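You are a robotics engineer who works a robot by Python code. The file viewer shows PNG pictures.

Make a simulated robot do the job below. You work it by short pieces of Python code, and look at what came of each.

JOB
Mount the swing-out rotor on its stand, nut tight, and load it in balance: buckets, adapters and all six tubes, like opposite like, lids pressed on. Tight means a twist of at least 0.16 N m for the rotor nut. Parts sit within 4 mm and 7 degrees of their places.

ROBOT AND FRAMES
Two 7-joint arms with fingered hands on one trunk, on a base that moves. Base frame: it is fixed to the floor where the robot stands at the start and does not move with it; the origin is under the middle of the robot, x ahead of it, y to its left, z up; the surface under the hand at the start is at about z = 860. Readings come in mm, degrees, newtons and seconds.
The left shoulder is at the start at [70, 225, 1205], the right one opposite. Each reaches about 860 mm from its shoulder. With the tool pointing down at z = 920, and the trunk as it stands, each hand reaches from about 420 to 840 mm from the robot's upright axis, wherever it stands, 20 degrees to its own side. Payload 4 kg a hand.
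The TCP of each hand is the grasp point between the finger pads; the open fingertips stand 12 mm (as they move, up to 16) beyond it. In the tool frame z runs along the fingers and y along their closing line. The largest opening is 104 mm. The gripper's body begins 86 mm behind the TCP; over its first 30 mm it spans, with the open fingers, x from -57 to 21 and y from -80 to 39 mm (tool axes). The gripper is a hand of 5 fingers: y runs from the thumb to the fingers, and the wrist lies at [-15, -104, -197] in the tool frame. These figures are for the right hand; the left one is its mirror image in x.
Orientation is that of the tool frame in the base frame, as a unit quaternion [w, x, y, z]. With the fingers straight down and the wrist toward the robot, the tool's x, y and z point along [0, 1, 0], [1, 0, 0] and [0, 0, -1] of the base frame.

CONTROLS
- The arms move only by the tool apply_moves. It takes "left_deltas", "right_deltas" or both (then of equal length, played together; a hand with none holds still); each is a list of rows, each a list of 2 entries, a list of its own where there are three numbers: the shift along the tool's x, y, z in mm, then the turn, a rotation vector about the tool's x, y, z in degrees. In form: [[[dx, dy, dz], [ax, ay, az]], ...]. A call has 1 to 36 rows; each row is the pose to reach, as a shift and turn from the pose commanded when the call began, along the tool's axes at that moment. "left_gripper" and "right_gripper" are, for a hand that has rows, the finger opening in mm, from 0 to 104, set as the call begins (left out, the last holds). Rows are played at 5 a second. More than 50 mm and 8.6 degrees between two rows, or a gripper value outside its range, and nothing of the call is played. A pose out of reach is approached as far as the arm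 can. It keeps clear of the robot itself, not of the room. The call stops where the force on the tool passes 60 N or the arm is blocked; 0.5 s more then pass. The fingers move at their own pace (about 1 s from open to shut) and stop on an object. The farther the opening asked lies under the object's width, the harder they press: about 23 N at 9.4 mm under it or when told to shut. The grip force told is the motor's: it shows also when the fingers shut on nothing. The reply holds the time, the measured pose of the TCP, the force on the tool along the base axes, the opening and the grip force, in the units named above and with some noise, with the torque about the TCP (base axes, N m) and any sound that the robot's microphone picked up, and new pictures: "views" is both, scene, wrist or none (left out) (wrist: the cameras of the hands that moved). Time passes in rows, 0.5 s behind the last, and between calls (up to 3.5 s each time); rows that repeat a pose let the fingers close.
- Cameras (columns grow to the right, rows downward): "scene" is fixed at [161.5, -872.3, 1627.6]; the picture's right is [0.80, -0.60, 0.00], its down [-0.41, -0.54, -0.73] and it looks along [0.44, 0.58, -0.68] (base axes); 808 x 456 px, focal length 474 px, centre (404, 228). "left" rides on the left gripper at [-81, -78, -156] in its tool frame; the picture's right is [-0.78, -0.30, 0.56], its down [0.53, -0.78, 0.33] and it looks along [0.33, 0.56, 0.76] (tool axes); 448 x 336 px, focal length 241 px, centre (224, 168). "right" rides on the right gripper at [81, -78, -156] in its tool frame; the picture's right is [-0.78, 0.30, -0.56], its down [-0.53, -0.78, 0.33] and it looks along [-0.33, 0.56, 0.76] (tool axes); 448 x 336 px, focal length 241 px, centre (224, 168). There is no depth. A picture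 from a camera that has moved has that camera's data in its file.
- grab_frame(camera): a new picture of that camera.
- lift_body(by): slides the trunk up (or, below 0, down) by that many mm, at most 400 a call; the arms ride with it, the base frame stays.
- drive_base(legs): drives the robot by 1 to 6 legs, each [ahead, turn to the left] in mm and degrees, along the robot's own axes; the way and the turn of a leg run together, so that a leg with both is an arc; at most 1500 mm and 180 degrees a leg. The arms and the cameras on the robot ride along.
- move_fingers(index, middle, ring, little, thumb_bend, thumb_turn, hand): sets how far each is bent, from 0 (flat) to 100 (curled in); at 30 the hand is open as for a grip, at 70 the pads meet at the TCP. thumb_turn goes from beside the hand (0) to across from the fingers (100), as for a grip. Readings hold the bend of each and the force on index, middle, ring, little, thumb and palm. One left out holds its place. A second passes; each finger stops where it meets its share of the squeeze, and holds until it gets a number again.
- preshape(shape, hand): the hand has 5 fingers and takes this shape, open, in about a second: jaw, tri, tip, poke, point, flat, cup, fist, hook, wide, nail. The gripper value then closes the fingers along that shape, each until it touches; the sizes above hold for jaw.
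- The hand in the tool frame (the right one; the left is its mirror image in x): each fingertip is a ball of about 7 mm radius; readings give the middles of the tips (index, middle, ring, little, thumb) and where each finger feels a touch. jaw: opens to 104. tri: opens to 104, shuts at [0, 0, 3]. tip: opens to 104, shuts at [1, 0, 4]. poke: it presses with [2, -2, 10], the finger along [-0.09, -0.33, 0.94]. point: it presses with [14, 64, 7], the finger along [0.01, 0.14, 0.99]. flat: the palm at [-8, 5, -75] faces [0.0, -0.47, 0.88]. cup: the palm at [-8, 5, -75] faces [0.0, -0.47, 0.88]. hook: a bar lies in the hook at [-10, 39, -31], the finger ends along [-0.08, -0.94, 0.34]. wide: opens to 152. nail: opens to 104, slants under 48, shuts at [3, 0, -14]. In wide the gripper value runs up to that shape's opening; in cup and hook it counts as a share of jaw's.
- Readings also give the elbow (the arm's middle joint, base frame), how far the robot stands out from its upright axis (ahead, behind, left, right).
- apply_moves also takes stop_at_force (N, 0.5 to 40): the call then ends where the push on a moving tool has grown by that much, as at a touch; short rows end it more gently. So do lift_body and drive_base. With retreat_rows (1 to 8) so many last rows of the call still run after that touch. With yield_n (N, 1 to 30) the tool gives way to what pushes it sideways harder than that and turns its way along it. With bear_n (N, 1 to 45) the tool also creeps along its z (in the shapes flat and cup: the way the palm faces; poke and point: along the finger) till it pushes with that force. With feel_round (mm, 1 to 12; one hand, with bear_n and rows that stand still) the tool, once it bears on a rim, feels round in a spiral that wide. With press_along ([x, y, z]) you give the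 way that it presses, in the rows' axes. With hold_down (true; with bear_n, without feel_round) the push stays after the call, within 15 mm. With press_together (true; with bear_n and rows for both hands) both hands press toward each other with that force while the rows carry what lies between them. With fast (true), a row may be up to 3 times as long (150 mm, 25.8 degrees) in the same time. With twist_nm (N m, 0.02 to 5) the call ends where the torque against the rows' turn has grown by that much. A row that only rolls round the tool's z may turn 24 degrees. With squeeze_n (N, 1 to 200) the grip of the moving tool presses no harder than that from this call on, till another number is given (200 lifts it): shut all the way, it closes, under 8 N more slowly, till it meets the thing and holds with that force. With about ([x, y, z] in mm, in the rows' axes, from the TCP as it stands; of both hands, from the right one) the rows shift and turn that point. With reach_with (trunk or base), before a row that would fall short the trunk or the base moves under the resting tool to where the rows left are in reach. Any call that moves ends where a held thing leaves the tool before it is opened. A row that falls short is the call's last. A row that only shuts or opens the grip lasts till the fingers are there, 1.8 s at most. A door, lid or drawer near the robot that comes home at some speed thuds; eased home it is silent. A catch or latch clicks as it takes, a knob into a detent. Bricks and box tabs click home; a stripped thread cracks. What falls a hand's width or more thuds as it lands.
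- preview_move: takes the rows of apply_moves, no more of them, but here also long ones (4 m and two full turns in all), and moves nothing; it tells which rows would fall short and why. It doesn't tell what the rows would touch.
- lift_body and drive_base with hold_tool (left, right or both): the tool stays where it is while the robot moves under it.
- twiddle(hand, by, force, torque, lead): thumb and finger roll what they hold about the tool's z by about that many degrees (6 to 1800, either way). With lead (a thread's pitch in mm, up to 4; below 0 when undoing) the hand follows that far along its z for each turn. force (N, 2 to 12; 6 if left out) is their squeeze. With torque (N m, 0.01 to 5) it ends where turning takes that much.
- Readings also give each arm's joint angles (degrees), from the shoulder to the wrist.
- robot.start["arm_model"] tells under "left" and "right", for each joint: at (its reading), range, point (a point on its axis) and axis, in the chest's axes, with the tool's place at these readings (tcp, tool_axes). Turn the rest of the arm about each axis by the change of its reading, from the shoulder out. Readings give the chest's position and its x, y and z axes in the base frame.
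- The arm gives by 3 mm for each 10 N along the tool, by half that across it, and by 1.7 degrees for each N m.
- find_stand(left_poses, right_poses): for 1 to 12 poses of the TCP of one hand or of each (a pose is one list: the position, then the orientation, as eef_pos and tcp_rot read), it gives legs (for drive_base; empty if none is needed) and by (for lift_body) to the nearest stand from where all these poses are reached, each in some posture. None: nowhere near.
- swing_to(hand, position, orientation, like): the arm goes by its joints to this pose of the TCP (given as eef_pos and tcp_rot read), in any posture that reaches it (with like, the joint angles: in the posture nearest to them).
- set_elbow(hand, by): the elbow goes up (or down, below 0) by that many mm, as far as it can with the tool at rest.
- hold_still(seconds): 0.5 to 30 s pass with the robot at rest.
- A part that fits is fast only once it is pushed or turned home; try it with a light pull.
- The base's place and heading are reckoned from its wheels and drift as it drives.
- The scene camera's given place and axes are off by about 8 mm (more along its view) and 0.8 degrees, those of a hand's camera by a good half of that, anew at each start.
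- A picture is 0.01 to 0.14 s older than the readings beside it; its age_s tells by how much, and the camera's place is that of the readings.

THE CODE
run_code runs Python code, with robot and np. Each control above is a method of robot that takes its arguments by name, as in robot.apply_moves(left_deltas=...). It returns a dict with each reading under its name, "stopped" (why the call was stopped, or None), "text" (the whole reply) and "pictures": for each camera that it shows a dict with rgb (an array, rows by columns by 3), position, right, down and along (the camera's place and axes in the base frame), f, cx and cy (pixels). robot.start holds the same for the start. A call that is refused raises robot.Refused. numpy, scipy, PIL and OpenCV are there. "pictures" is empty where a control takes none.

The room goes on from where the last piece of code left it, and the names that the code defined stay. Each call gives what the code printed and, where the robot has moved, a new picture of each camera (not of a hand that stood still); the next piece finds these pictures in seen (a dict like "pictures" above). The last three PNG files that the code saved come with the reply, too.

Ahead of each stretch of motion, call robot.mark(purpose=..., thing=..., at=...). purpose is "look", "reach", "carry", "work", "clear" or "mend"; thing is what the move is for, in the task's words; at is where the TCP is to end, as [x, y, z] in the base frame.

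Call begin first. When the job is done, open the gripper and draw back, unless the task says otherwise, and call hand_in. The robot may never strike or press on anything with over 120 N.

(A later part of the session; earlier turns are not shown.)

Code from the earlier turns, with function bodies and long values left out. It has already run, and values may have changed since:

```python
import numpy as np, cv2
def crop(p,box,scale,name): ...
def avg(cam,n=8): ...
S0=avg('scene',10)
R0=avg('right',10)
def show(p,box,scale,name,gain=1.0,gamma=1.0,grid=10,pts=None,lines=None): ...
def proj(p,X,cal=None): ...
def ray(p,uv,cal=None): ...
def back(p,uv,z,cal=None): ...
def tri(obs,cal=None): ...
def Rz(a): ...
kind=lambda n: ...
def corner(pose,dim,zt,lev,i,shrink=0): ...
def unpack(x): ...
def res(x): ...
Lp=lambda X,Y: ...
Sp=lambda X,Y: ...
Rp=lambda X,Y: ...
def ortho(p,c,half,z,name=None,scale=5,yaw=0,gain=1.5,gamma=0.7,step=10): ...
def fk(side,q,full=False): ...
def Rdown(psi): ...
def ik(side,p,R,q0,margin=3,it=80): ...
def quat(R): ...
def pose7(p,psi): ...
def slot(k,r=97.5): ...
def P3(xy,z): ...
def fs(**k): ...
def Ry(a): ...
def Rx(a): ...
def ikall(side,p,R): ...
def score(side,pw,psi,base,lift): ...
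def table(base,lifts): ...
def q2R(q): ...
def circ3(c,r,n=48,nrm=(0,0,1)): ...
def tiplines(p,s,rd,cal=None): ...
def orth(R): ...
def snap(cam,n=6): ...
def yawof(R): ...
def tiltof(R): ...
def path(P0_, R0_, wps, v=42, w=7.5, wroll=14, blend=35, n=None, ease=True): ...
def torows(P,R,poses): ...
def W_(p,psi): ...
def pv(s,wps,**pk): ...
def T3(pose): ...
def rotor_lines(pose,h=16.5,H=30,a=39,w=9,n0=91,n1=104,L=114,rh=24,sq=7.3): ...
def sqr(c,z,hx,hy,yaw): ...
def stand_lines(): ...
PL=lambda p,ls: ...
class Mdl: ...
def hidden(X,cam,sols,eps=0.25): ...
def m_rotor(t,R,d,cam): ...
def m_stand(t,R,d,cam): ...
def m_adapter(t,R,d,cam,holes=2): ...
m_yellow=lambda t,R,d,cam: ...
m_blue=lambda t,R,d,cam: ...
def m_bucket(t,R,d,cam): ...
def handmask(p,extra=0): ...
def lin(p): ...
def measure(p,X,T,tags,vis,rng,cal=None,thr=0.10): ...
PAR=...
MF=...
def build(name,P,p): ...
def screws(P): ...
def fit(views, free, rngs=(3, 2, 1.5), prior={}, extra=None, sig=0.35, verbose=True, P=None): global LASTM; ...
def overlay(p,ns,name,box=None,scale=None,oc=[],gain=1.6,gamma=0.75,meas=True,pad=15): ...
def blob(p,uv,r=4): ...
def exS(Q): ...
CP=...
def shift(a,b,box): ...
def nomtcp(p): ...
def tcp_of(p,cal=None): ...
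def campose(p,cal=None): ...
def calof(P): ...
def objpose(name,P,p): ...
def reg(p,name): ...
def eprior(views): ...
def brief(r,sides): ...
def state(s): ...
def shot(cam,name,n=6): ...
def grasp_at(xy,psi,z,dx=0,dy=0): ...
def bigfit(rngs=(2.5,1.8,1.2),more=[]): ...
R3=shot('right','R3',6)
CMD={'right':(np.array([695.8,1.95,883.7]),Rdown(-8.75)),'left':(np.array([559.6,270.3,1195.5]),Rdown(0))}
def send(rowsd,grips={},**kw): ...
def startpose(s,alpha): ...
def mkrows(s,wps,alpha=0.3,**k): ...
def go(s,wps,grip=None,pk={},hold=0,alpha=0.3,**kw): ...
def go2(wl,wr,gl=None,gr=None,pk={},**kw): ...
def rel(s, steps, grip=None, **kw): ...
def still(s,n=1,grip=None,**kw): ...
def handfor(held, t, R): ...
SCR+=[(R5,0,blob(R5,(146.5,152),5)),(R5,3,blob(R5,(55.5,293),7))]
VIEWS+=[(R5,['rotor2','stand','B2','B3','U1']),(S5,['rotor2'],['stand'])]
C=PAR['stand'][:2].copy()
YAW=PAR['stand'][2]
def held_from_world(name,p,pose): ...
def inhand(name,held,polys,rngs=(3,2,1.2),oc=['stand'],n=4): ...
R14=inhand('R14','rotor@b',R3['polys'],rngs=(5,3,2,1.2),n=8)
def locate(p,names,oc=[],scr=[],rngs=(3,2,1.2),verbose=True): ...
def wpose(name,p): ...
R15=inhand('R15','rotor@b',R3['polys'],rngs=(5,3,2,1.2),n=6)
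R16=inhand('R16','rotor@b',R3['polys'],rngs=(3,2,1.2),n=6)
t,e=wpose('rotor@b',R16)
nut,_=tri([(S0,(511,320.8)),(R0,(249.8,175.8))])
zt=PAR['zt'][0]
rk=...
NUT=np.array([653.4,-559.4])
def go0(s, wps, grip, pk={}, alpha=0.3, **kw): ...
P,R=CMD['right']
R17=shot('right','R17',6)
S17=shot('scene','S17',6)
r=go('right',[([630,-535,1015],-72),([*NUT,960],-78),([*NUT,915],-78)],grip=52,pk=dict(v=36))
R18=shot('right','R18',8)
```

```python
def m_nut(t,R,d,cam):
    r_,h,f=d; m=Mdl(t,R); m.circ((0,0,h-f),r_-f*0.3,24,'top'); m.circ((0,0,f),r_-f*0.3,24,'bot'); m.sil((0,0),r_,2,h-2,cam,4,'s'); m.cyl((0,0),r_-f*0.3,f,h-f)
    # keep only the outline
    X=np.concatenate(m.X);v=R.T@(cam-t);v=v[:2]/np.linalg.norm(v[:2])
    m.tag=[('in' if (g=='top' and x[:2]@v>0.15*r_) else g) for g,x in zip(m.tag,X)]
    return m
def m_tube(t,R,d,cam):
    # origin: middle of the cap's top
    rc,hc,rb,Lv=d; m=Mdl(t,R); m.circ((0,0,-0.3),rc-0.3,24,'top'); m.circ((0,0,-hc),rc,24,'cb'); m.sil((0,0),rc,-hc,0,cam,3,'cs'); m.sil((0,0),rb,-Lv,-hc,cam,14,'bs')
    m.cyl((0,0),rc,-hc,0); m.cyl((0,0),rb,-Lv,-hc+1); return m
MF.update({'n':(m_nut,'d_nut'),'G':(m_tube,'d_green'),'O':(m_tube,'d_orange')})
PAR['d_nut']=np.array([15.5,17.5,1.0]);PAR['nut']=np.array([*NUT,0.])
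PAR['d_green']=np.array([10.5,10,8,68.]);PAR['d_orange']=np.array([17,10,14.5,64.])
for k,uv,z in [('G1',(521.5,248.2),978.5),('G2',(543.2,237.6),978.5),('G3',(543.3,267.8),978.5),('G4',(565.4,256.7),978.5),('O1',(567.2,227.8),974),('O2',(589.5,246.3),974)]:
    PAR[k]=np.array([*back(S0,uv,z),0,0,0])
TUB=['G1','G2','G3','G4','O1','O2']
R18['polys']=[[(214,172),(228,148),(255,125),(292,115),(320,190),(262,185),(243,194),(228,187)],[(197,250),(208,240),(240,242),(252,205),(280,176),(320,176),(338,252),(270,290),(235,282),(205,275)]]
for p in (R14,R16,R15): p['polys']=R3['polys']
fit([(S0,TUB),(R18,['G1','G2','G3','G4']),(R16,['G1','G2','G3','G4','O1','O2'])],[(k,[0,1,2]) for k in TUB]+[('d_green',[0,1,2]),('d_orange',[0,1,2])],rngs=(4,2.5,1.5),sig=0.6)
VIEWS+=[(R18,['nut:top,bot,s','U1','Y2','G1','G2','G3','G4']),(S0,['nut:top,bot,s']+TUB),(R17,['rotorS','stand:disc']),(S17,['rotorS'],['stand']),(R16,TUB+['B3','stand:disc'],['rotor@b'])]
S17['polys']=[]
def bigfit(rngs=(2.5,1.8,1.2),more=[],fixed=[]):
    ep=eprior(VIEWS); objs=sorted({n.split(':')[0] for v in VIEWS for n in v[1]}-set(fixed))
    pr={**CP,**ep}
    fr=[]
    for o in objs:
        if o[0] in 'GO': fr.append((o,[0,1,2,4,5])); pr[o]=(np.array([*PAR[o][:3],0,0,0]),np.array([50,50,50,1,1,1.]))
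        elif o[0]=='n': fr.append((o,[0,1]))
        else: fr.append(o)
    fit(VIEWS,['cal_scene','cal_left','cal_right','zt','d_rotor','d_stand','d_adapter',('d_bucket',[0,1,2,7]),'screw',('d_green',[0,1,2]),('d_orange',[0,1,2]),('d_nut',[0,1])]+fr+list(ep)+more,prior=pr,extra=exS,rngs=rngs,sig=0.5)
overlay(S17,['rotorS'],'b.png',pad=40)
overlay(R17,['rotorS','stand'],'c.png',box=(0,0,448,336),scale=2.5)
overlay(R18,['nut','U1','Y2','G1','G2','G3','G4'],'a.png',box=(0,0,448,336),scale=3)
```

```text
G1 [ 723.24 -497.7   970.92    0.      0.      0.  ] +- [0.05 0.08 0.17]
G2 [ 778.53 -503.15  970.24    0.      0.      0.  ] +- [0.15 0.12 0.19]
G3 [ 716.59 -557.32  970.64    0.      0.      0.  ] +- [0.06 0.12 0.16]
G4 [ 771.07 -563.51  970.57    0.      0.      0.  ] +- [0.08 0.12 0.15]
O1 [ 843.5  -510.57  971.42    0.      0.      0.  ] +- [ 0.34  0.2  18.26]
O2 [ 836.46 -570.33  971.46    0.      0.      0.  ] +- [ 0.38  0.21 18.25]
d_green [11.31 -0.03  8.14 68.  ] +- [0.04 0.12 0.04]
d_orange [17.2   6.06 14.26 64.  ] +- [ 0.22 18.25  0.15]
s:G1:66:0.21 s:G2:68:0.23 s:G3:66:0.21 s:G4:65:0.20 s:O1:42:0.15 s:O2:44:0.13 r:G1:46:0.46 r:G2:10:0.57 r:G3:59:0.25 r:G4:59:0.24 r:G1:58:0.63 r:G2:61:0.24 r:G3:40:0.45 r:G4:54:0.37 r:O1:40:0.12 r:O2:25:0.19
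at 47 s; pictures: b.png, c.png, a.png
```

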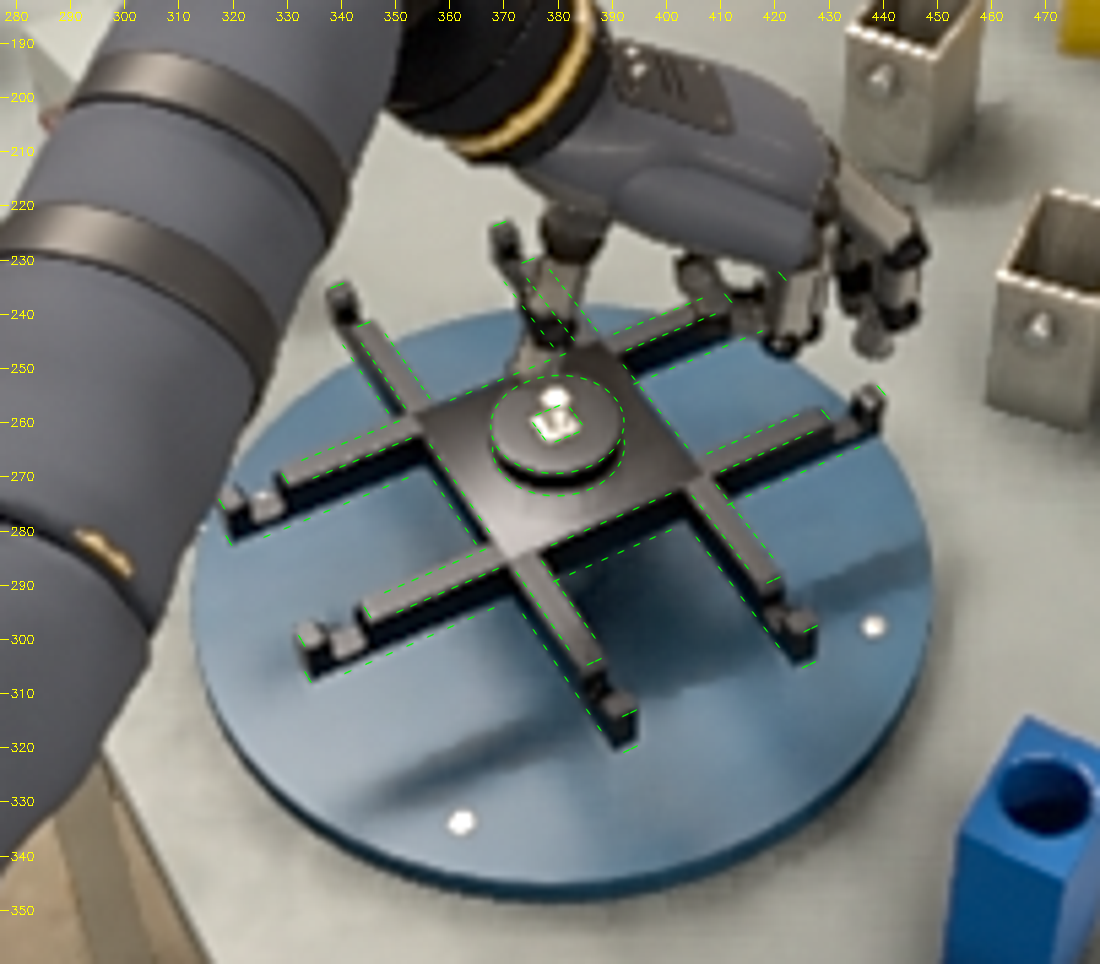

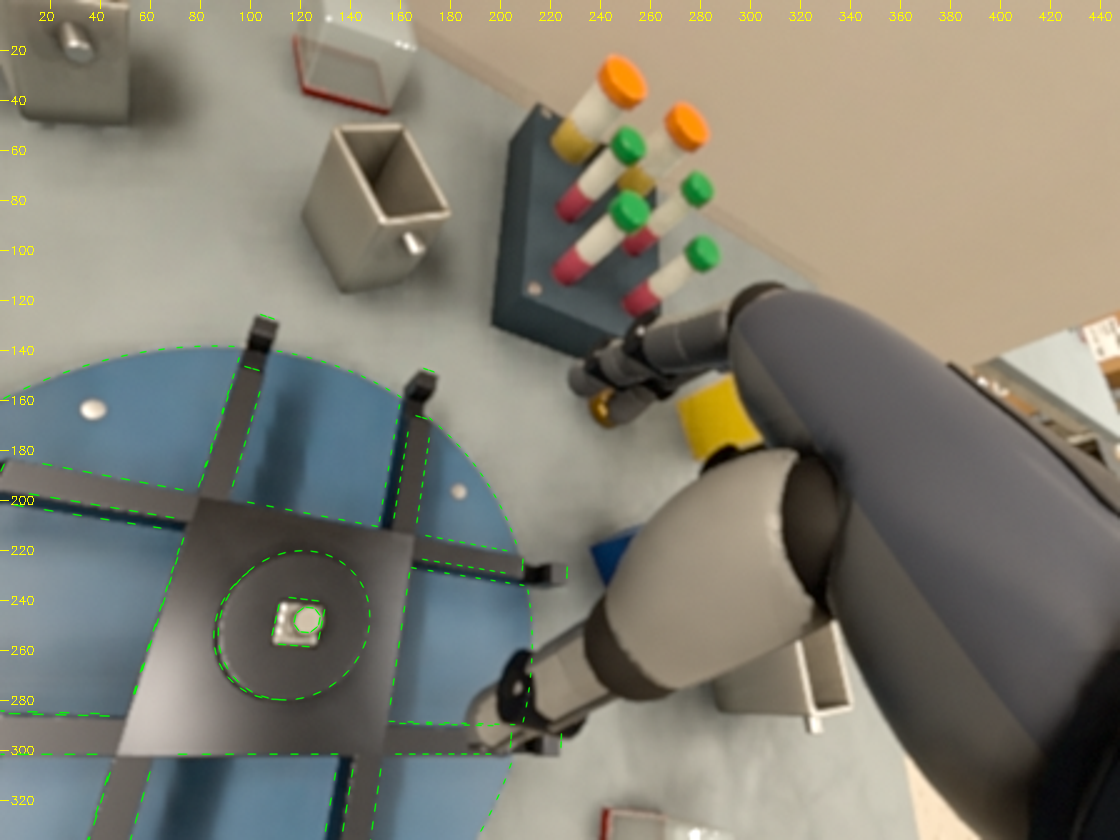

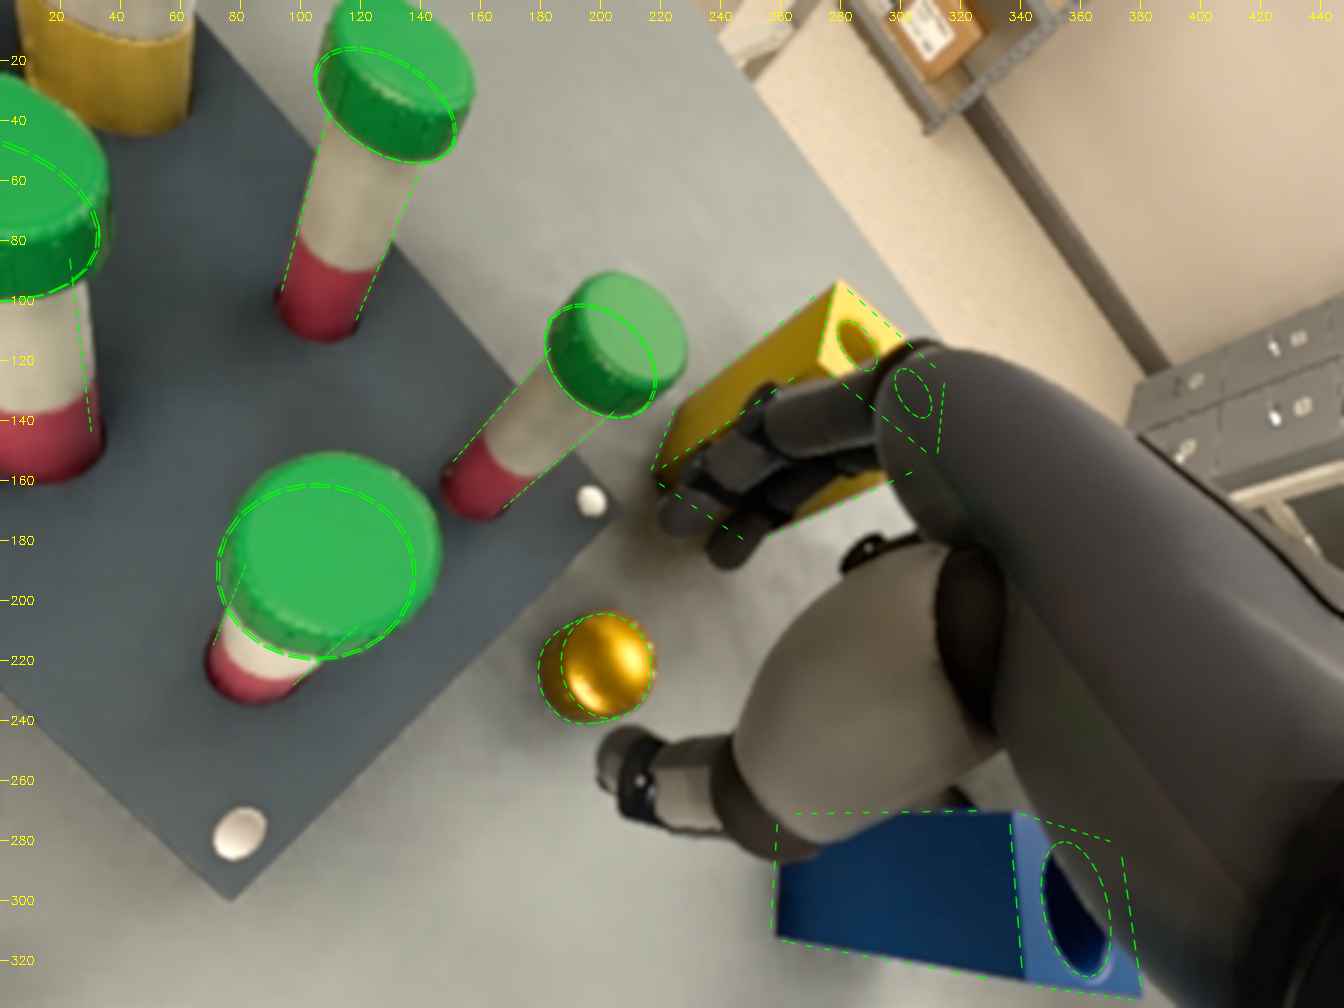

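```python
PAR['d_green']=np.array([11.1,10.5,8.14,68.]);PAR['d_orange']=np.array([17.2,11,14.3,64.])
for k in TUB: PAR[k][2]=981 if k[0]=='G' else 976.5
fit([(S0,TUB),(R18,['G1','G2','G3','G4']),(R16,TUB),(R17,TUB)],[(k,[0,1,2]) for k in TUB],rngs=(3,2),sig=0.6,verbose=False)
S17['polys']=[[(270,150),(440,190),(450,250),(405,250),(385,252),(368,252),(365,215),(345,215),(300,335),(200,400)]]
R17['polys']=[[(222,146),(240,132),(290,119),(320,190),(262,185),(229,165)],[(182,285),(205,255),(230,248),(248,205),(280,176),(320,176),(338,252),(270,286),(235,302),(200,308),(184,304)]]
VIEWS+=[(R17,TUB+['B3'])]
SCR+=[(R17,0,blob(R17,(37,163.7),7)),(R17,1,blob(R17,(183.5,196.7),5))]
bigfit(rngs=(3,2,1.2))
overlay(R18,['nut','U1','Y2','G1','G2','G3','G4'],'a.png',box=(0,0,448,336),scale=3)
overlay(R16,TUB,'b.png')
```

```text
cal_scene [ 1.82 -4.26 -0.25 -0.42 -0.3  -0.24] +- [1.08 1.62 1.73 0.03 0.07 0.06]
cal_left [-1.71 -0.31 -2.53  0.03  0.05 -0.04] +- [1.58 1.38 1.75 0.1  0.11 0.1 ]
cal_right [-2.67  2.67  4.65  0.25  0.1   0.06] +- [1.29 0.97 1.61 0.06 0.05 0.07]
zt [861.92] +- [2.02]
d_rotor [ 19.78  31.68  39.91   9.88  91.69 115.94  23.72   7.39  19.81] +- [0.11 0.15 0.06 0.04 0.16 0.19 0.05 0.07 0.22]
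d_stand [139.43  14.18  15.77  60.24 105.14   3.78] +- [0.21 0.23 0.11 0.43 0.5  0.2 ]
d_adapter [51.33 37.4  87.62  8.45 25.31 15.28] +- [0.17 0.14 0.2  0.1  0.28 0.16]
d_bucket [57.25 43.12 74.48  2.   60.   39.    3.    0.56] +- [0.16 0.15 0.16 0.07]
screw [85.25 14.55] +- [0.13 0.24]
d_green [11.25 11.36  8.2  68.  ] +- [ 0.05 12.25  0.04]
d_orange [16.98 11.04 14.24 64.  ] +- [ 0.16 16.2   0.12]
d_nut [16.37 17.51  1.  ] +- [0.12 0.49]
B1 [878.   -44.06  78.15] +- [1.13 1.11 0.32]
B2 [ 774.11 -218.48   25.13] +- [0.92 0.92 0.31]
B3 [ 724.39 -369.99   29.87] +- [0.82 0.81 0.32]
B4 [ 472.21 -653.8   181.27] +- [0.73 0.71 0.55]
G1 [ 723.43 -497.24  981.59    0.      0.07    0.12] +- [ 0.82  0.8  12.14  0.25  0.15]
G2 [ 778.2  -503.32  981.38    0.      0.14    0.4 ] +- [ 0.88  0.86 12.14  0.27  0.34]
G3 [ 716.6  -556.83  981.62    0.     -0.06    0.01] +- [ 0.82  0.81 12.14  0.32  0.16]
G4 [ 771.25 -562.99  981.68    0.     -0.05   -0.08] +- [ 0.87  0.86 12.14  0.32  0.23]
O1 [ 842.51 -510.43  975.9     0.     -0.13    0.24] +- [ 1.    0.94 16.15  0.36  0.56]
O2 [ 835.59 -570.01  976.24    0.     -0.08   -0.5 ] +- [ 1.    0.94 16.15  0.43  0.64]
U1 [ 534.46 -561.19  203.43] +- [0.69 0.68 0.29]
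U2 [435.69 109.11  91.02] +- [1.07 1.19 0.61]
Y1 [ 899.61 -211.14   43.66] +- [1.04 1.03 0.31]
Y2 [ 653.13 -659.16   13.72] +- [0.8  0.79 0.32]
nut [ 653.28 -559.37    0.  ] +- [0.77 0.76]
rotor [692.73  -7.61  -8.86] +- [1.   0.99 0.09]
rotor2 [ 529.26 -258.99  876.25  -18.79    0.03    0.1 ] +- [0.75 0.74 2.03 0.09 0.12 0.11]
rotorS [ 499.44 -340.56  922.35   -6.99    0.04   -0.11] +- [0.69 0.69 2.02 0.09 0.14 0.12]
stand [ 499.09 -340.88   -6.46] +- [0.69 0.68 0.09]
e_L0 [ 0.36 -0.19  0.48 -0.04 -0.06  0.03] +- [0.56 0.56 0.6  0.07 0.07 0.06]
e_R0 [-0.08  0.53 -0.01 -0.02 -0.05  0.06] +- [0.45 0.46 0.44 0.05 0.05 0.04]
e_R1 [-0.48 -0.36 -0.64  0.01  0.02 -0.02] +- [0.37 0.38 0.32 0.05 0.05 0.04]
e_L1 [-0.36  0.22 -0.37  0.03  0.06 -0.03] +- [0.57 0.57 0.6  0.07 0.07 0.06]
e_R2b [ 0.53 -0.02 -0.07  0.01  0.05  0.01] +- [0.51 0.5  0.34 0.06 0.06 0.05]
e_R5 [-0.44 -0.41  0.56  0.02  0.    0.05] +- [0.34 0.34 0.31 0.06 0.05 0.04]
e_R18 [-0.01  0.02 -0.15  0.01  0.02 -0.04] +- [0.65 0.65 0.34 0.06 0.06 0.05]
e_R17 [ 0.28  0.23 -0.3  -0.03 -0.09 -0.07] +- [0.34 0.36 0.33 0.06 0.05 0.04]
e_R16 [ 0.15 -0.05  0.38  0.01  0.03  0.01] +- [0.37 0.36 0.36 0.06 0.06 0.05]
s:rotor:239:0.08 s:stand:154:0.10 s:B1:63:0.18 s:B2:60:0.16 s:B3:60:0.17 s:B4:60:0.08 s:Y1:102:0.17 s:Y2:102:0.15 s:U1:94:0.16 s:U2:79:0.08 l:rotor:329:0.08 l:B1:63:0.08 l:B2:62:0.08 l:Y1:101:0.16 r:rotor:190:0.17 r:stand:150:0.17 r:B2:54:0.08 r:B3:57:0.15 r:Y1:91:0.13 r:U1:23:0.20 r:rotor:293:0.09 r:stand:19:0.07 r:B1:52:0.07 r:Y1:101:0.10 l:rotor:215:0.07 l:B1:60:0.11 r:rotor:201:0.18 r:B1:53:0.08 r:rotor2:280:0.13 r:stand:72:0.24 r:B2:57:0.08 r:B3:62:0.07 r:U1:15:0.15 s:rotor2:248:0.09 r:nut:27:0.21 r:U1:30:0.17 r:Y2:34:0.09 r:G1:30:0.35 r:G2:22:0.19 r:G3:40:0.15 r:G4:42:0.17 s:nut:31:0.13 s:G1:47:0.18 s:G2:47:0.17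 s:G3:42:0.17 s:G4:47:0.19 s:O1:41:0.12 s:O2:44:0.08 r:rotorS:230:0.22 r:stand:43:0.17 s:rotorS:244:0.07 r:G1:41:0.14 r:G2:46:0.14 r:G3:27:0.19 r:G4:30:0.12 r:O1:36:0.11 r:O2:22:0.18 r:B3:55:0.08 r:stand:39:0.07 r:G1:47:0.17 r:G2:48:0.16 r:G3:44:0.17 r:G4:35:0.11 r:O1:40:0.10 r:O2:27:0.18 r:B3:59:0.13
at 47 s; pictures: a.png, b.png
```

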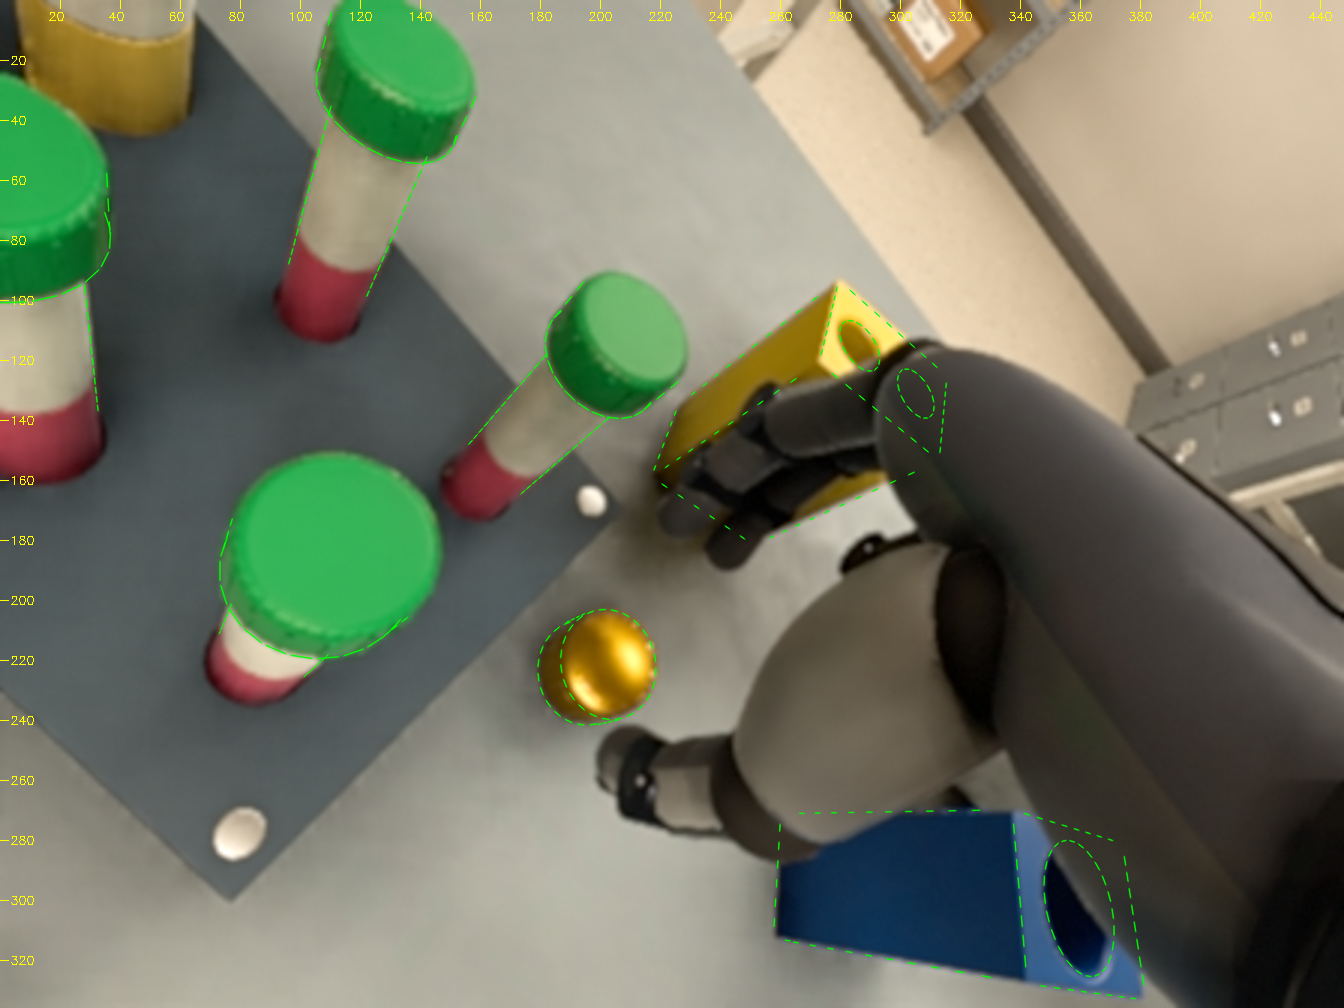

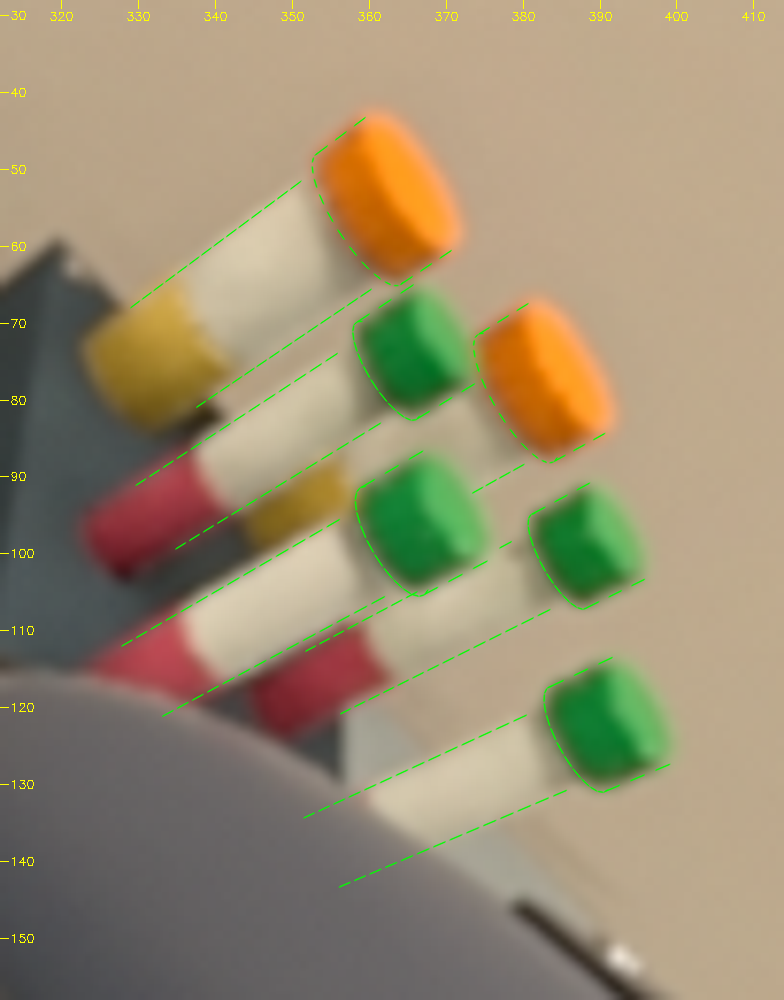

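```python
def m_tube(t,R,d,cam):
    rc,hc,rb,Lv=d; m=Mdl(t,R); m.circ((0,0,-0.2),rc-0.2,24,'top'); m.circ((0,0,-hc),rc,24,'cb'); m.sil((0,0),rc,-hc,0,cam,3,'cs'); m.sil((0,0),rb,-Lv,-hc,cam,14,'bs')
    m.cyl((0,0),rc,-hc,0); m.cyl((0,0),rb,-Lv,-hc+1); return m
MF.update({'G':(m_tube,'d_green'),'O':(m_tube,'d_orange')})
fit([v for v in VIEWS if any(n[0] in 'GO' for n in v[1])],[(k,[0,1,2]) for k in TUB]+[('d_green',[0,1,2]),('d_orange',[0,1,2])],rngs=(2,1.2),sig=0.6)
zt=PAR['zt'][0];C=PAR['stand'][:2].copy()
g=grasp_at(PAR['nut'],-78,zt+13,dy=-0.5)
r=go('right',[(g,-78)],pk=dict(v=12),alpha=0.5,stop_at_force=4)
print(state('right')[0]-g)
if np.linalg.norm(state('right')[0]-g)<2.5:
    r=still('right',2,grip=0); print(r.get('right_touch'),r['right_fingertips'])
    R19=shot('right','R19',6); held_from_world('nut@a',R19,PAR['nut']); PAR['nut@a'][3]=0; print(PAR['nut@a'])
    overlay(R19,['nut@a'],'a.png',box=(150,120,330,300),scale=5.5)
```

```text
G1 [ 723.39 -497.28  981.31    0.      0.07    0.12] +- [0.05 0.06 0.12]
G2 [ 778.17 -503.39  981.33    0.      0.14    0.4 ] +- [0.1  0.09 0.14]
G3 [ 716.59 -556.87  981.43    0.     -0.06    0.01] +- [0.06 0.11 0.11]
G4 [ 771.24 -562.98  981.52    0.     -0.05   -0.08] +- [0.08 0.11 0.12]
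O1 [ 842.4  -510.4   976.62    0.     -0.13    0.24] +- [0.24 0.15 0.18]
O2 [ 835.51 -570.03  976.86    0.     -0.08   -0.5 ] +- [0.25 0.16 0.18]
d_green [11.22 11.26  8.2  68.  ] +- [0.03 0.1  0.04]
d_orange [17.06 11.58 14.21 64.  ] +- [0.12 0.23 0.14]
r:nut:25:0.20 r:U1:30:0.20 r:Y2:34:0.08 r:G1:50:0.35 r:G2:32:0.29 r:G3:60:0.17 r:G4:61:0.18 s:nut:31:0.17 s:G1:69:0.19 s:G2:70:0.16 s:G3:67:0.08 s:G4:69:0.11 s:O1:65:0.14 s:O2:68:0.12 r:G1:65:0.18 r:G2:68:0.17 r:G3:50:0.16 r:G4:54:0.17 r:O1:62:0.18 r:O2:46:0.22 r:B3:55:0.07 r:stand:39:0.07 r:G1:70:0.18 r:G2:71:0.20 r:G3:68:0.18 r:G4:60:0.17 r:O1:63:0.13 r:O2:51:0.14 r:B3:59:0.13
t=49.5 right pos=[653.5, -558.0, 875.8] yaw=-77.8 tilt=0.1 F=[0.6, -0.1, -0.5] M=[-0.02, 0.01, 0.03] w=50.2 gf=0.1 ff=[0.1, 0.0, 0.0, 0.1, 0.0, 0.0] elbow=[309.2, -433.4, 1112.8] stopped=None
   measured-commanded [1.31 0.48 1.82] [-0.14  0.08  0.24]
[0.09 0.16 0.83]
t=51.6 right pos=[653.8, -557.7, 876.0] yaw=-77.8 tilt=0.2 F=[-1.1, 0.1, 0.2] M=[-0.02, -0.01, -0.01] w=20.4 gf=16.3 ff=[10.4, 11.4, 0.0, 0.0, 21.2, 0.0] elbow=[309.2, -433.4, 1112.8] stopped=None
   measured-commanded [1.6  0.74 2.1 ] [-0.21  0.06  0.26]
[[6.1, 13.1, 4.0], [-7.9, 12.8, 4.0], None, None, [0.5, -15.7, 2.5]] [[7.6, 17.1, 3.6], [-10.2, 16.8, 3.7], [-24.9, -8.0, -62.3], [-36.5, -8.7, -67.2], [1.4, -21.4, 3.4]]
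[  0.8   -0.44 -14.11   0.     0.16  -0.07]
at 52 s; pictures: scene, right, a.png
```

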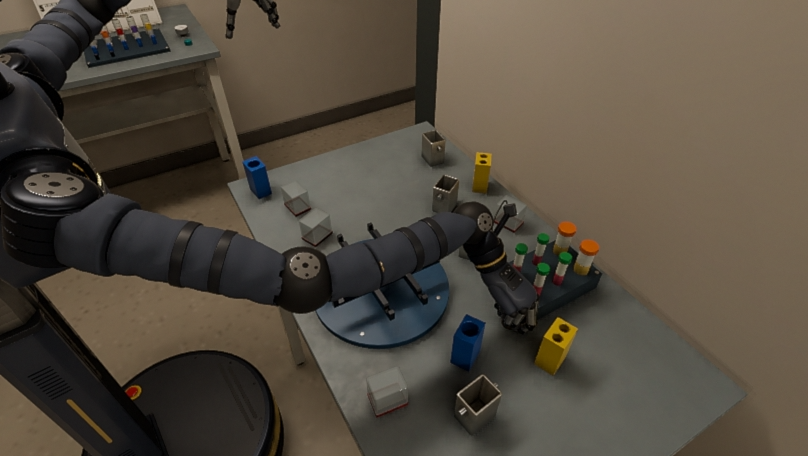

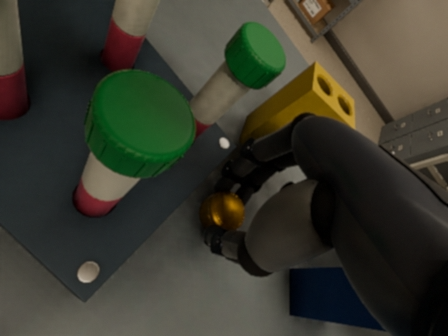

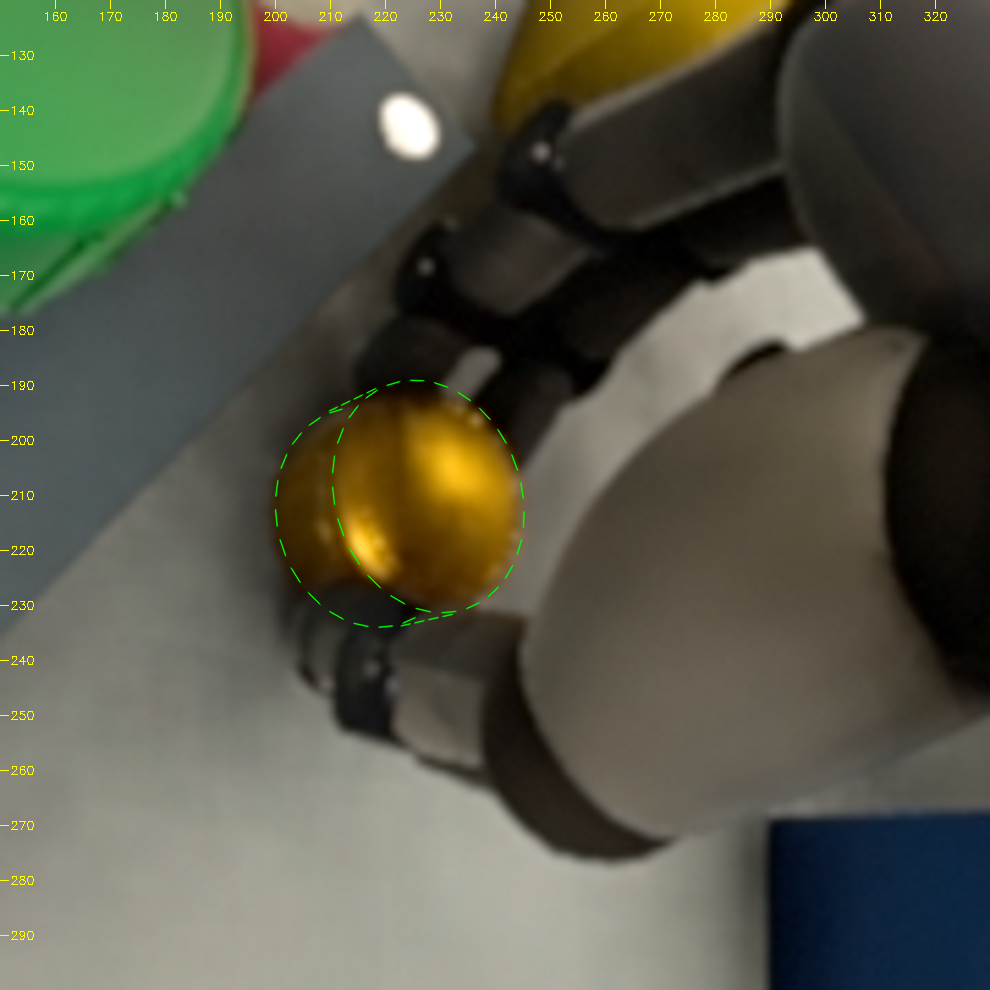

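```python
P,R=CMD['right']
robot.mark(purpose='carry',thing='rotor nut',at=[499,-341,975])
wps=[(P+[0,0,95],-78),([600,-490,1025],-25),([520,-375,1020],60),([*C,992],115)]
pv('right',wps,v=36,w=8.3)
r=go('right',wps,pk=dict(v=36,w=8.3)); print(r.get('right_touch'))
HP_TRI_SMALL=[[(213,185),(222,160),(242,136),(292,115),(320,190),(262,200),(243,205),(236,190)],[(201,228),(222,226),(245,228),(252,205),(280,176),(320,176),(338,252),(270,280),(235,266),(208,254)]]
R20=shot('right','R20',8); R20['polys']=HP_TRI_SMALL
PAR['nut@a']=np.array([-0.3,-0.5,-14.1,0,0,0])
fit([(R20,['nut@a:top,bot,s'])],[('nut@a',[0,1,2])],prior={'nut@a':(None,np.array([2,2,0.7,1,1,1]))},rngs=(3,2,1.2))
locate(R20,['rotorS','stand:disc'],['nut@a'])
print(wpose('nut@a',R20),C)
overlay(R20,['nut@a','rotorS','stand'],'a.png',box=(0,0,448,336),scale=3)
```

```text
28 rows: right hand would fall short: row 26, 27, 28 (row 26: joint 3, 7 at its end (1 is at the shoulder); short by 3.0 mm and 108.0 degrees; another posture of the arm reaches the last pose; with reach_with the robot looks for a place from which the rows are in reach)
right fingertips at the last pose, as now bent (base frame): [[485.0, -329.0, 988.0], [502.0, -322.0, 988.0], [525.0, -336.0, 1054.0], [535.0, -333.0, 1059.0], [508.0, -360.0, 989.0]]
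t=57.7 right pos=[500.5, -341.6, 992.0] yaw=115.1 tilt=0.2 F=[-0.2, 0.7, -2.2] M=[0.01, -0.02, -0.03] w=20.0 gf=23.3 ff=[11.7, 11.5, 0.0, 0.0, 21.4, 0.1] elbow=[257.7, -487.2, 1138.0] stopped=None
   measured-commanded [ 0.95 -0.13  1.04] [-0.02 -0.09  0.13]
[[7.3, 13.9, 3.7], [-7.3, 12.9, 4.4], None, None, [0.8, -15.8, 2.7]]
nut@a [ -0.45   0.17 -14.19   0.     0.     0.  ] +- [0.36 0.27 0.54]
r:nut@a:15:0.19
e_R20 [ 2.05  0.7  -0.17  0.   -0.02  0.04] +- [0.09 0.09 0.13 0.05 0.05 0.04]
r:rotorS:196:0.20 r:stand:48:0.16
(array([ 501.94, -340.93,  978.24]), array([115.09,  -0.14,   0.02])) [ 499.09 -340.88]
at 58 s; pictures: scene, right, a.png
```

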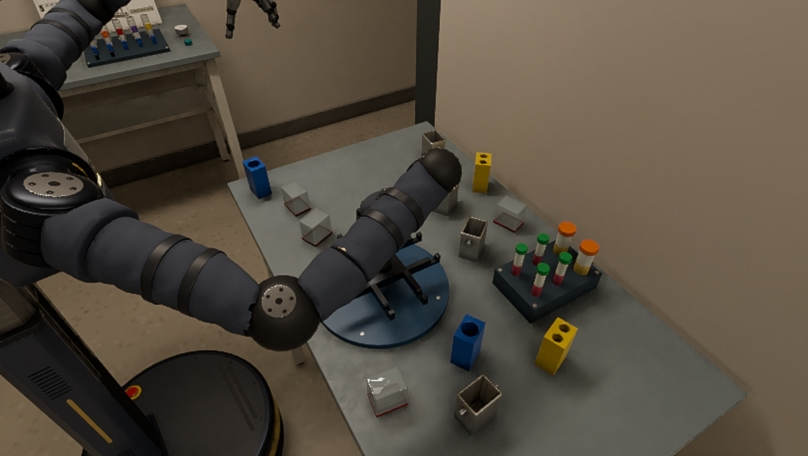

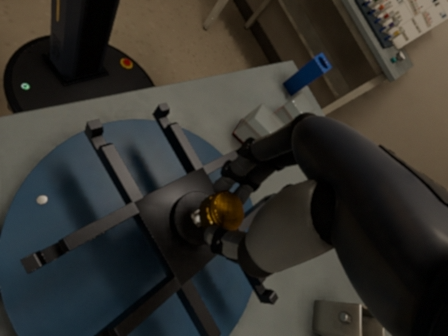

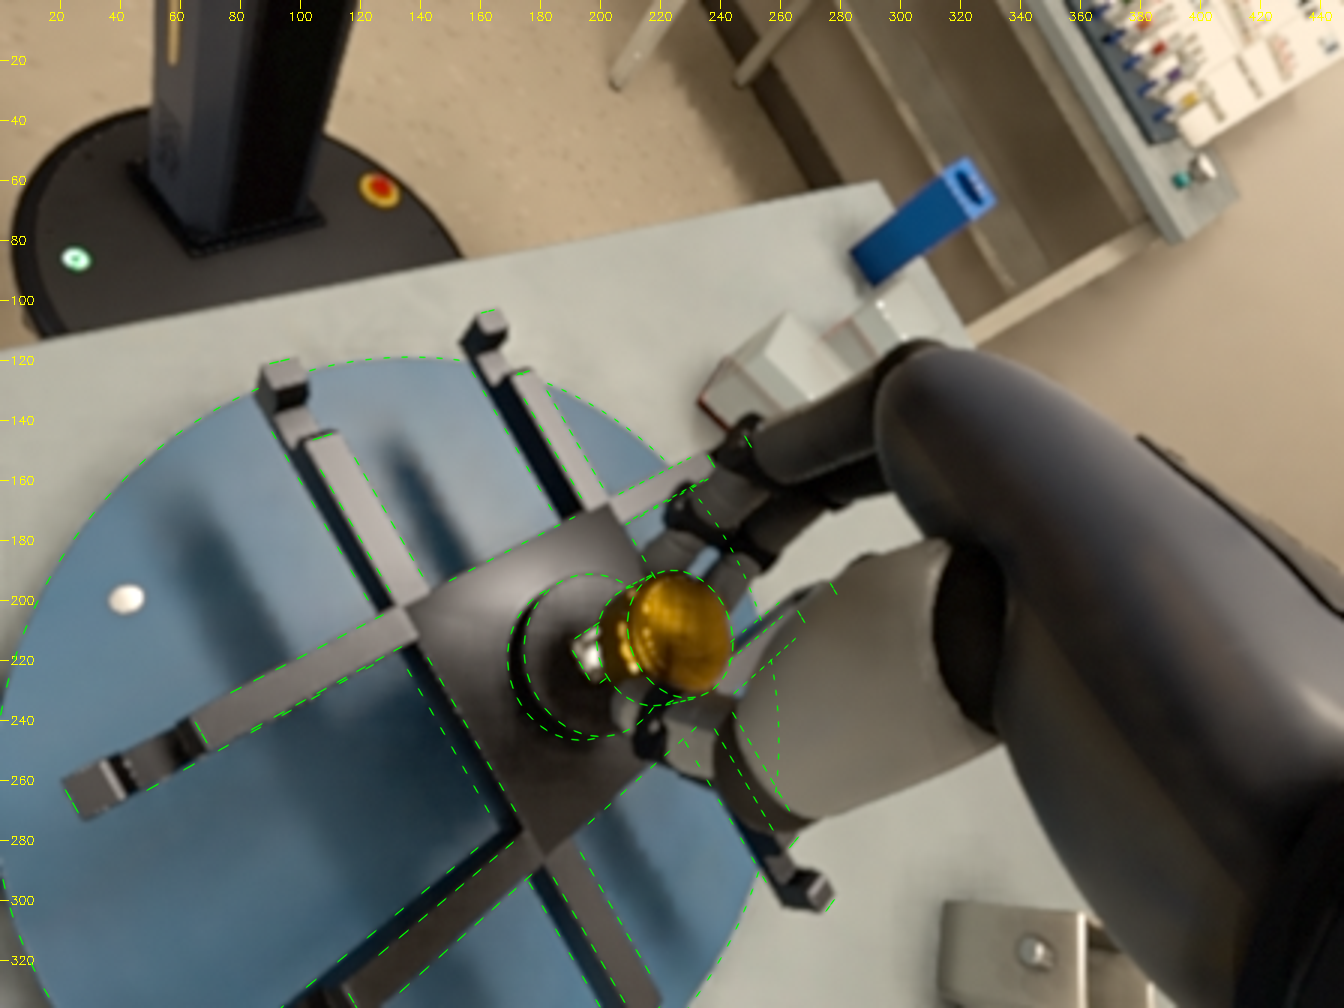

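```python
SCR+=[(R20,2,blob(R20,(42,199.5),7))]
VIEWS+=[(R20,['rotorS','stand:disc','U2'],['nut@a'])]
import io,contextlib
def quiet(f,*a,keys=(),**k):
    b=io.StringIO()
    with contextlib.redirect_stdout(b): f(*a,**k)
    print('\n'.join(l for l in b.getvalue().split('\n') if l.startswith(tuple(keys))))
quiet(bigfit,rngs=(2,1.2),keys=('cal','zt','stand','rotorS','e_R','B','Y','U','d_'))
zt=PAR['zt'][0];C=PAR['stand'][:2].copy()
fit([(R20,['nut@a:top,bot,s'])],[('nut@a',[0,1,2])],prior={'nut@a':(None,np.array([2,2,0.7,1,1,1]))},rngs=(2,1.2))
print(wpose('nut@a',R20),C)
overlay(R20,['nut@a','rotorS'],'a.png',box=(165,175,265,260),scale=11,gain=2.2)
```

```text
cal_scene [ 1.31 -3.72  0.22 -0.41 -0.29 -0.24] +- [1.02 1.54 1.71 0.03 0.06 0.06]
cal_left [-1.09 -0.37 -2.98  0.02  0.07 -0.03] +- [1.46 1.22 1.68 0.1  0.1  0.1 ]
cal_right [-2.01  3.37  4.65  0.26  0.06  0.06] +- [1.15 0.76 1.52 0.05 0.04 0.06]
zt [862.17] +- [1.98]
d_rotor [ 19.74  31.72  39.87   9.83  91.64 115.89  23.7    7.34  19.75] +- [0.1  0.14 0.06 0.04 0.14 0.17 0.05 0.07 0.21]
d_stand [139.4   14.13  15.74  60.35 105.21   3.75] +- [0.19 0.21 0.11 0.42 0.5  0.2 ]
d_adapter [51.33 37.36 87.51  8.42 25.29 14.99] +- [0.17 0.13 0.18 0.1  0.28 0.15]
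d_bucket [57.22 43.07 74.45  2.   60.   39.    3.    0.56] +- [0.15 0.15 0.15 0.07]
d_green [11.19 11.24  8.19 68.  ] +- [0.03 0.08 0.03]
d_orange [16.95 11.51 14.24 64.  ] +- [0.1  0.19 0.12]
d_nut [16.37 17.47  1.  ] +- [0.12 0.48]
B1 [877.11 -44.69  78.11] +- [0.75 0.73 0.32]
B2 [ 773.29 -219.01   25.16] +- [0.56 0.54 0.31]
B3 [ 723.64 -370.36   29.9 ] +- [0.48 0.47 0.32]
B4 [ 471.65 -653.81  181.28] +- [0.55 0.54 0.55]
U1 [ 533.9  -561.31  203.37] +- [0.45 0.45 0.28]
U2 [435.14 108.03  90.92] +- [0.75 0.89 0.36]
Y1 [ 898.68 -211.62   43.67] +- [0.68 0.66 0.31]
Y2 [ 652.4  -659.12   13.61] +- [0.57 0.57 0.32]
rotorS [ 498.57 -341.25  923.05   -6.93    0.09   -0.  ] +- [0.36 0.36 1.98 0.08 0.1  0.09]
stand [ 498.5  -341.23   -6.47] +- [0.37 0.36 0.08]
e_R0 [ 0.01  0.77 -0.32 -0.03 -0.06  0.04] +- [0.41 0.43 0.42 0.05 0.05 0.04]
e_R1 [-0.59 -0.3  -0.63 -0.    0.03 -0.04] +- [0.36 0.37 0.31 0.05 0.05 0.04]
e_R2b [ 0.33 -0.02 -0.04  0.    0.04 -0.01] +- [0.48 0.47 0.32 0.06 0.05 0.05]
e_R5 [-0.45 -0.22  0.43  0.   -0.01  0.03] +- [0.3  0.31 0.29 0.06 0.05 0.04]
e_R18 [ 0.01 -0.44 -0.36 -0.02  0.04 -0.05] +- [0.49 0.49 0.31 0.06 0.06 0.05]
e_R17 [ 0.21 -0.05 -0.1   0.03 -0.09 -0.02] +- [0.33 0.34 0.3  0.05 0.05 0.04]
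e_R16 [0.05 0.19 0.54 0.04 0.05 0.  ] +- [0.34 0.32 0.34 0.05 0.06 0.05]
e_R20 [ 0.4   0.03  0.25  0.01 -0.02  0.04] +- [0.61 0.61 0.29 0.04 0.06 0.04]
nut@a [ -0.73  -0.68 -14.2    0.     0.     0.  ] +- [0.36 0.27 0.54]
r:nut@a:15:0.16
(array([ 501.18, -341.49,  978.66]), array([115.09,  -0.14,   0.01])) [ 498.5  -341.23]
at 58 s; pictures: a.png
```

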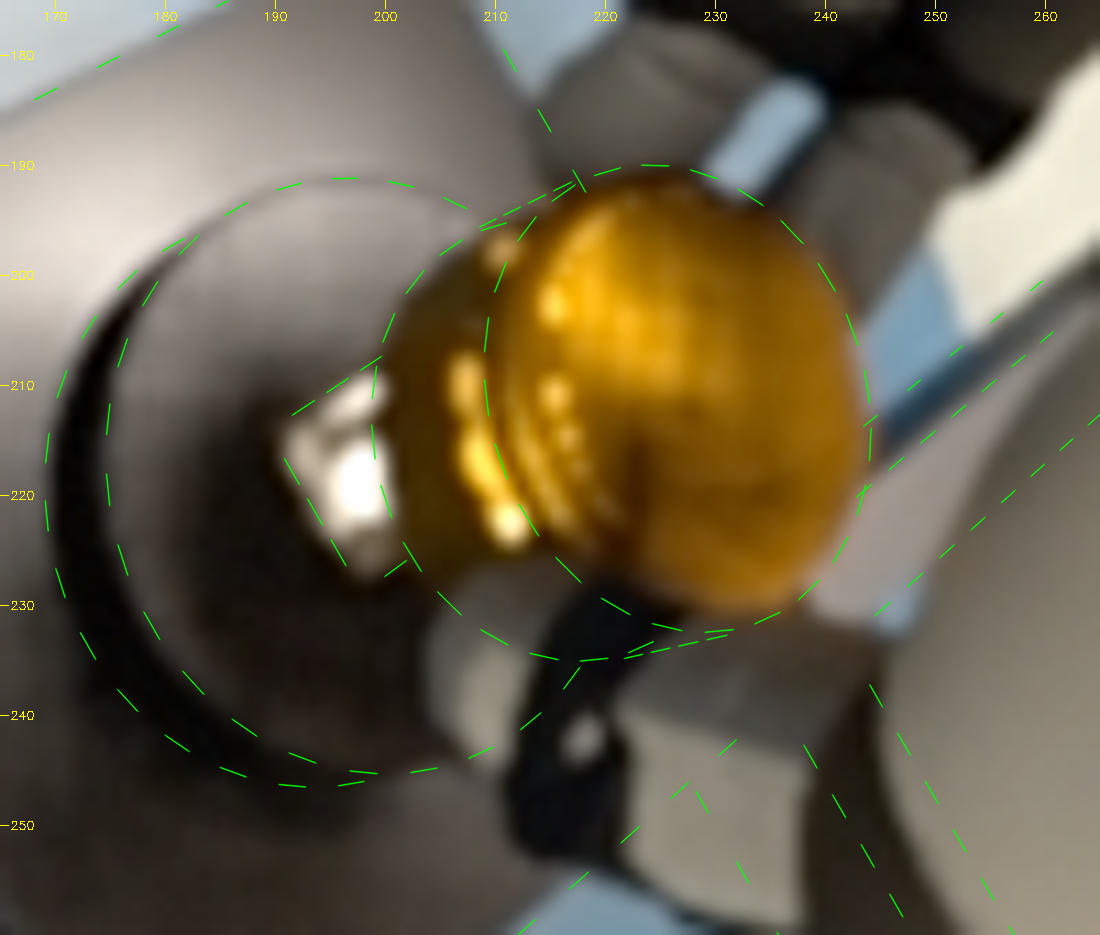

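```python
r=rel('right',[(-1.8,0.2,-2),(-2.7,0.3,-5)]+[(-2.7,0.3,-z) for z in np.arange(7.5,28,2.5)],stop_at_force=3)
R21=shot('right','R21',8); R21['polys']=HP_TRI_SMALL
fit([(R21,['nut@a:top,bot,s'])],[('nut@a',[0,1,2])],prior={'nut@a':(None,np.array([2,2,0.7,1,1,1]))},rngs=(3,2,1.2))
locate(R21,['rotorS','stand:disc'],['nut@a'])
print(wpose('nut@a',R21),C)
overlay(R21,['nut@a','rotorS'],'a.png',box=(165,165,275,260),scale=10,gain=2.2)
```

```text
t=60.0 right pos=[498.6, -340.7, 974.9] yaw=114.8 tilt=0.2 F=[0.1, -0.5, -0.2] M=[0.04, 0.04, -0.01] w=20.1 gf=22.7 ff=[11.7, 12.4, 0.0, 0.1, 22.4, 0.0] elbow=[255.0, -488.4, 1133.9] stopped=stopped in row 9 (right hand): the force on the tool changed by as much as was asked; the commanded pose now lies on the row's line, as far along as the tool got
   > stopped in row 9 (right hand): the force on the tool changed by as much as was asked; the commanded pose now lies on the row's line, as far along as the tool got
nut@a [ -1.05  -0.81 -14.14   0.     0.     0.  ] +- [0.42 0.34 0.59]
r:nut@a:15:0.13
e_R21 [-0.47  0.5   0.53  0.12 -0.05  0.01] +- [0.07 0.07 0.12 0.05 0.05 0.04]
r:rotorS:176:0.17 r:stand:42:0.15
(array([ 499.24, -340.92,  960.66]), array([114.93,  -0.2 ,  -0.13])) [ 498.5  -341.23]
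at 60 s; pictures: scene, right, a.png
```

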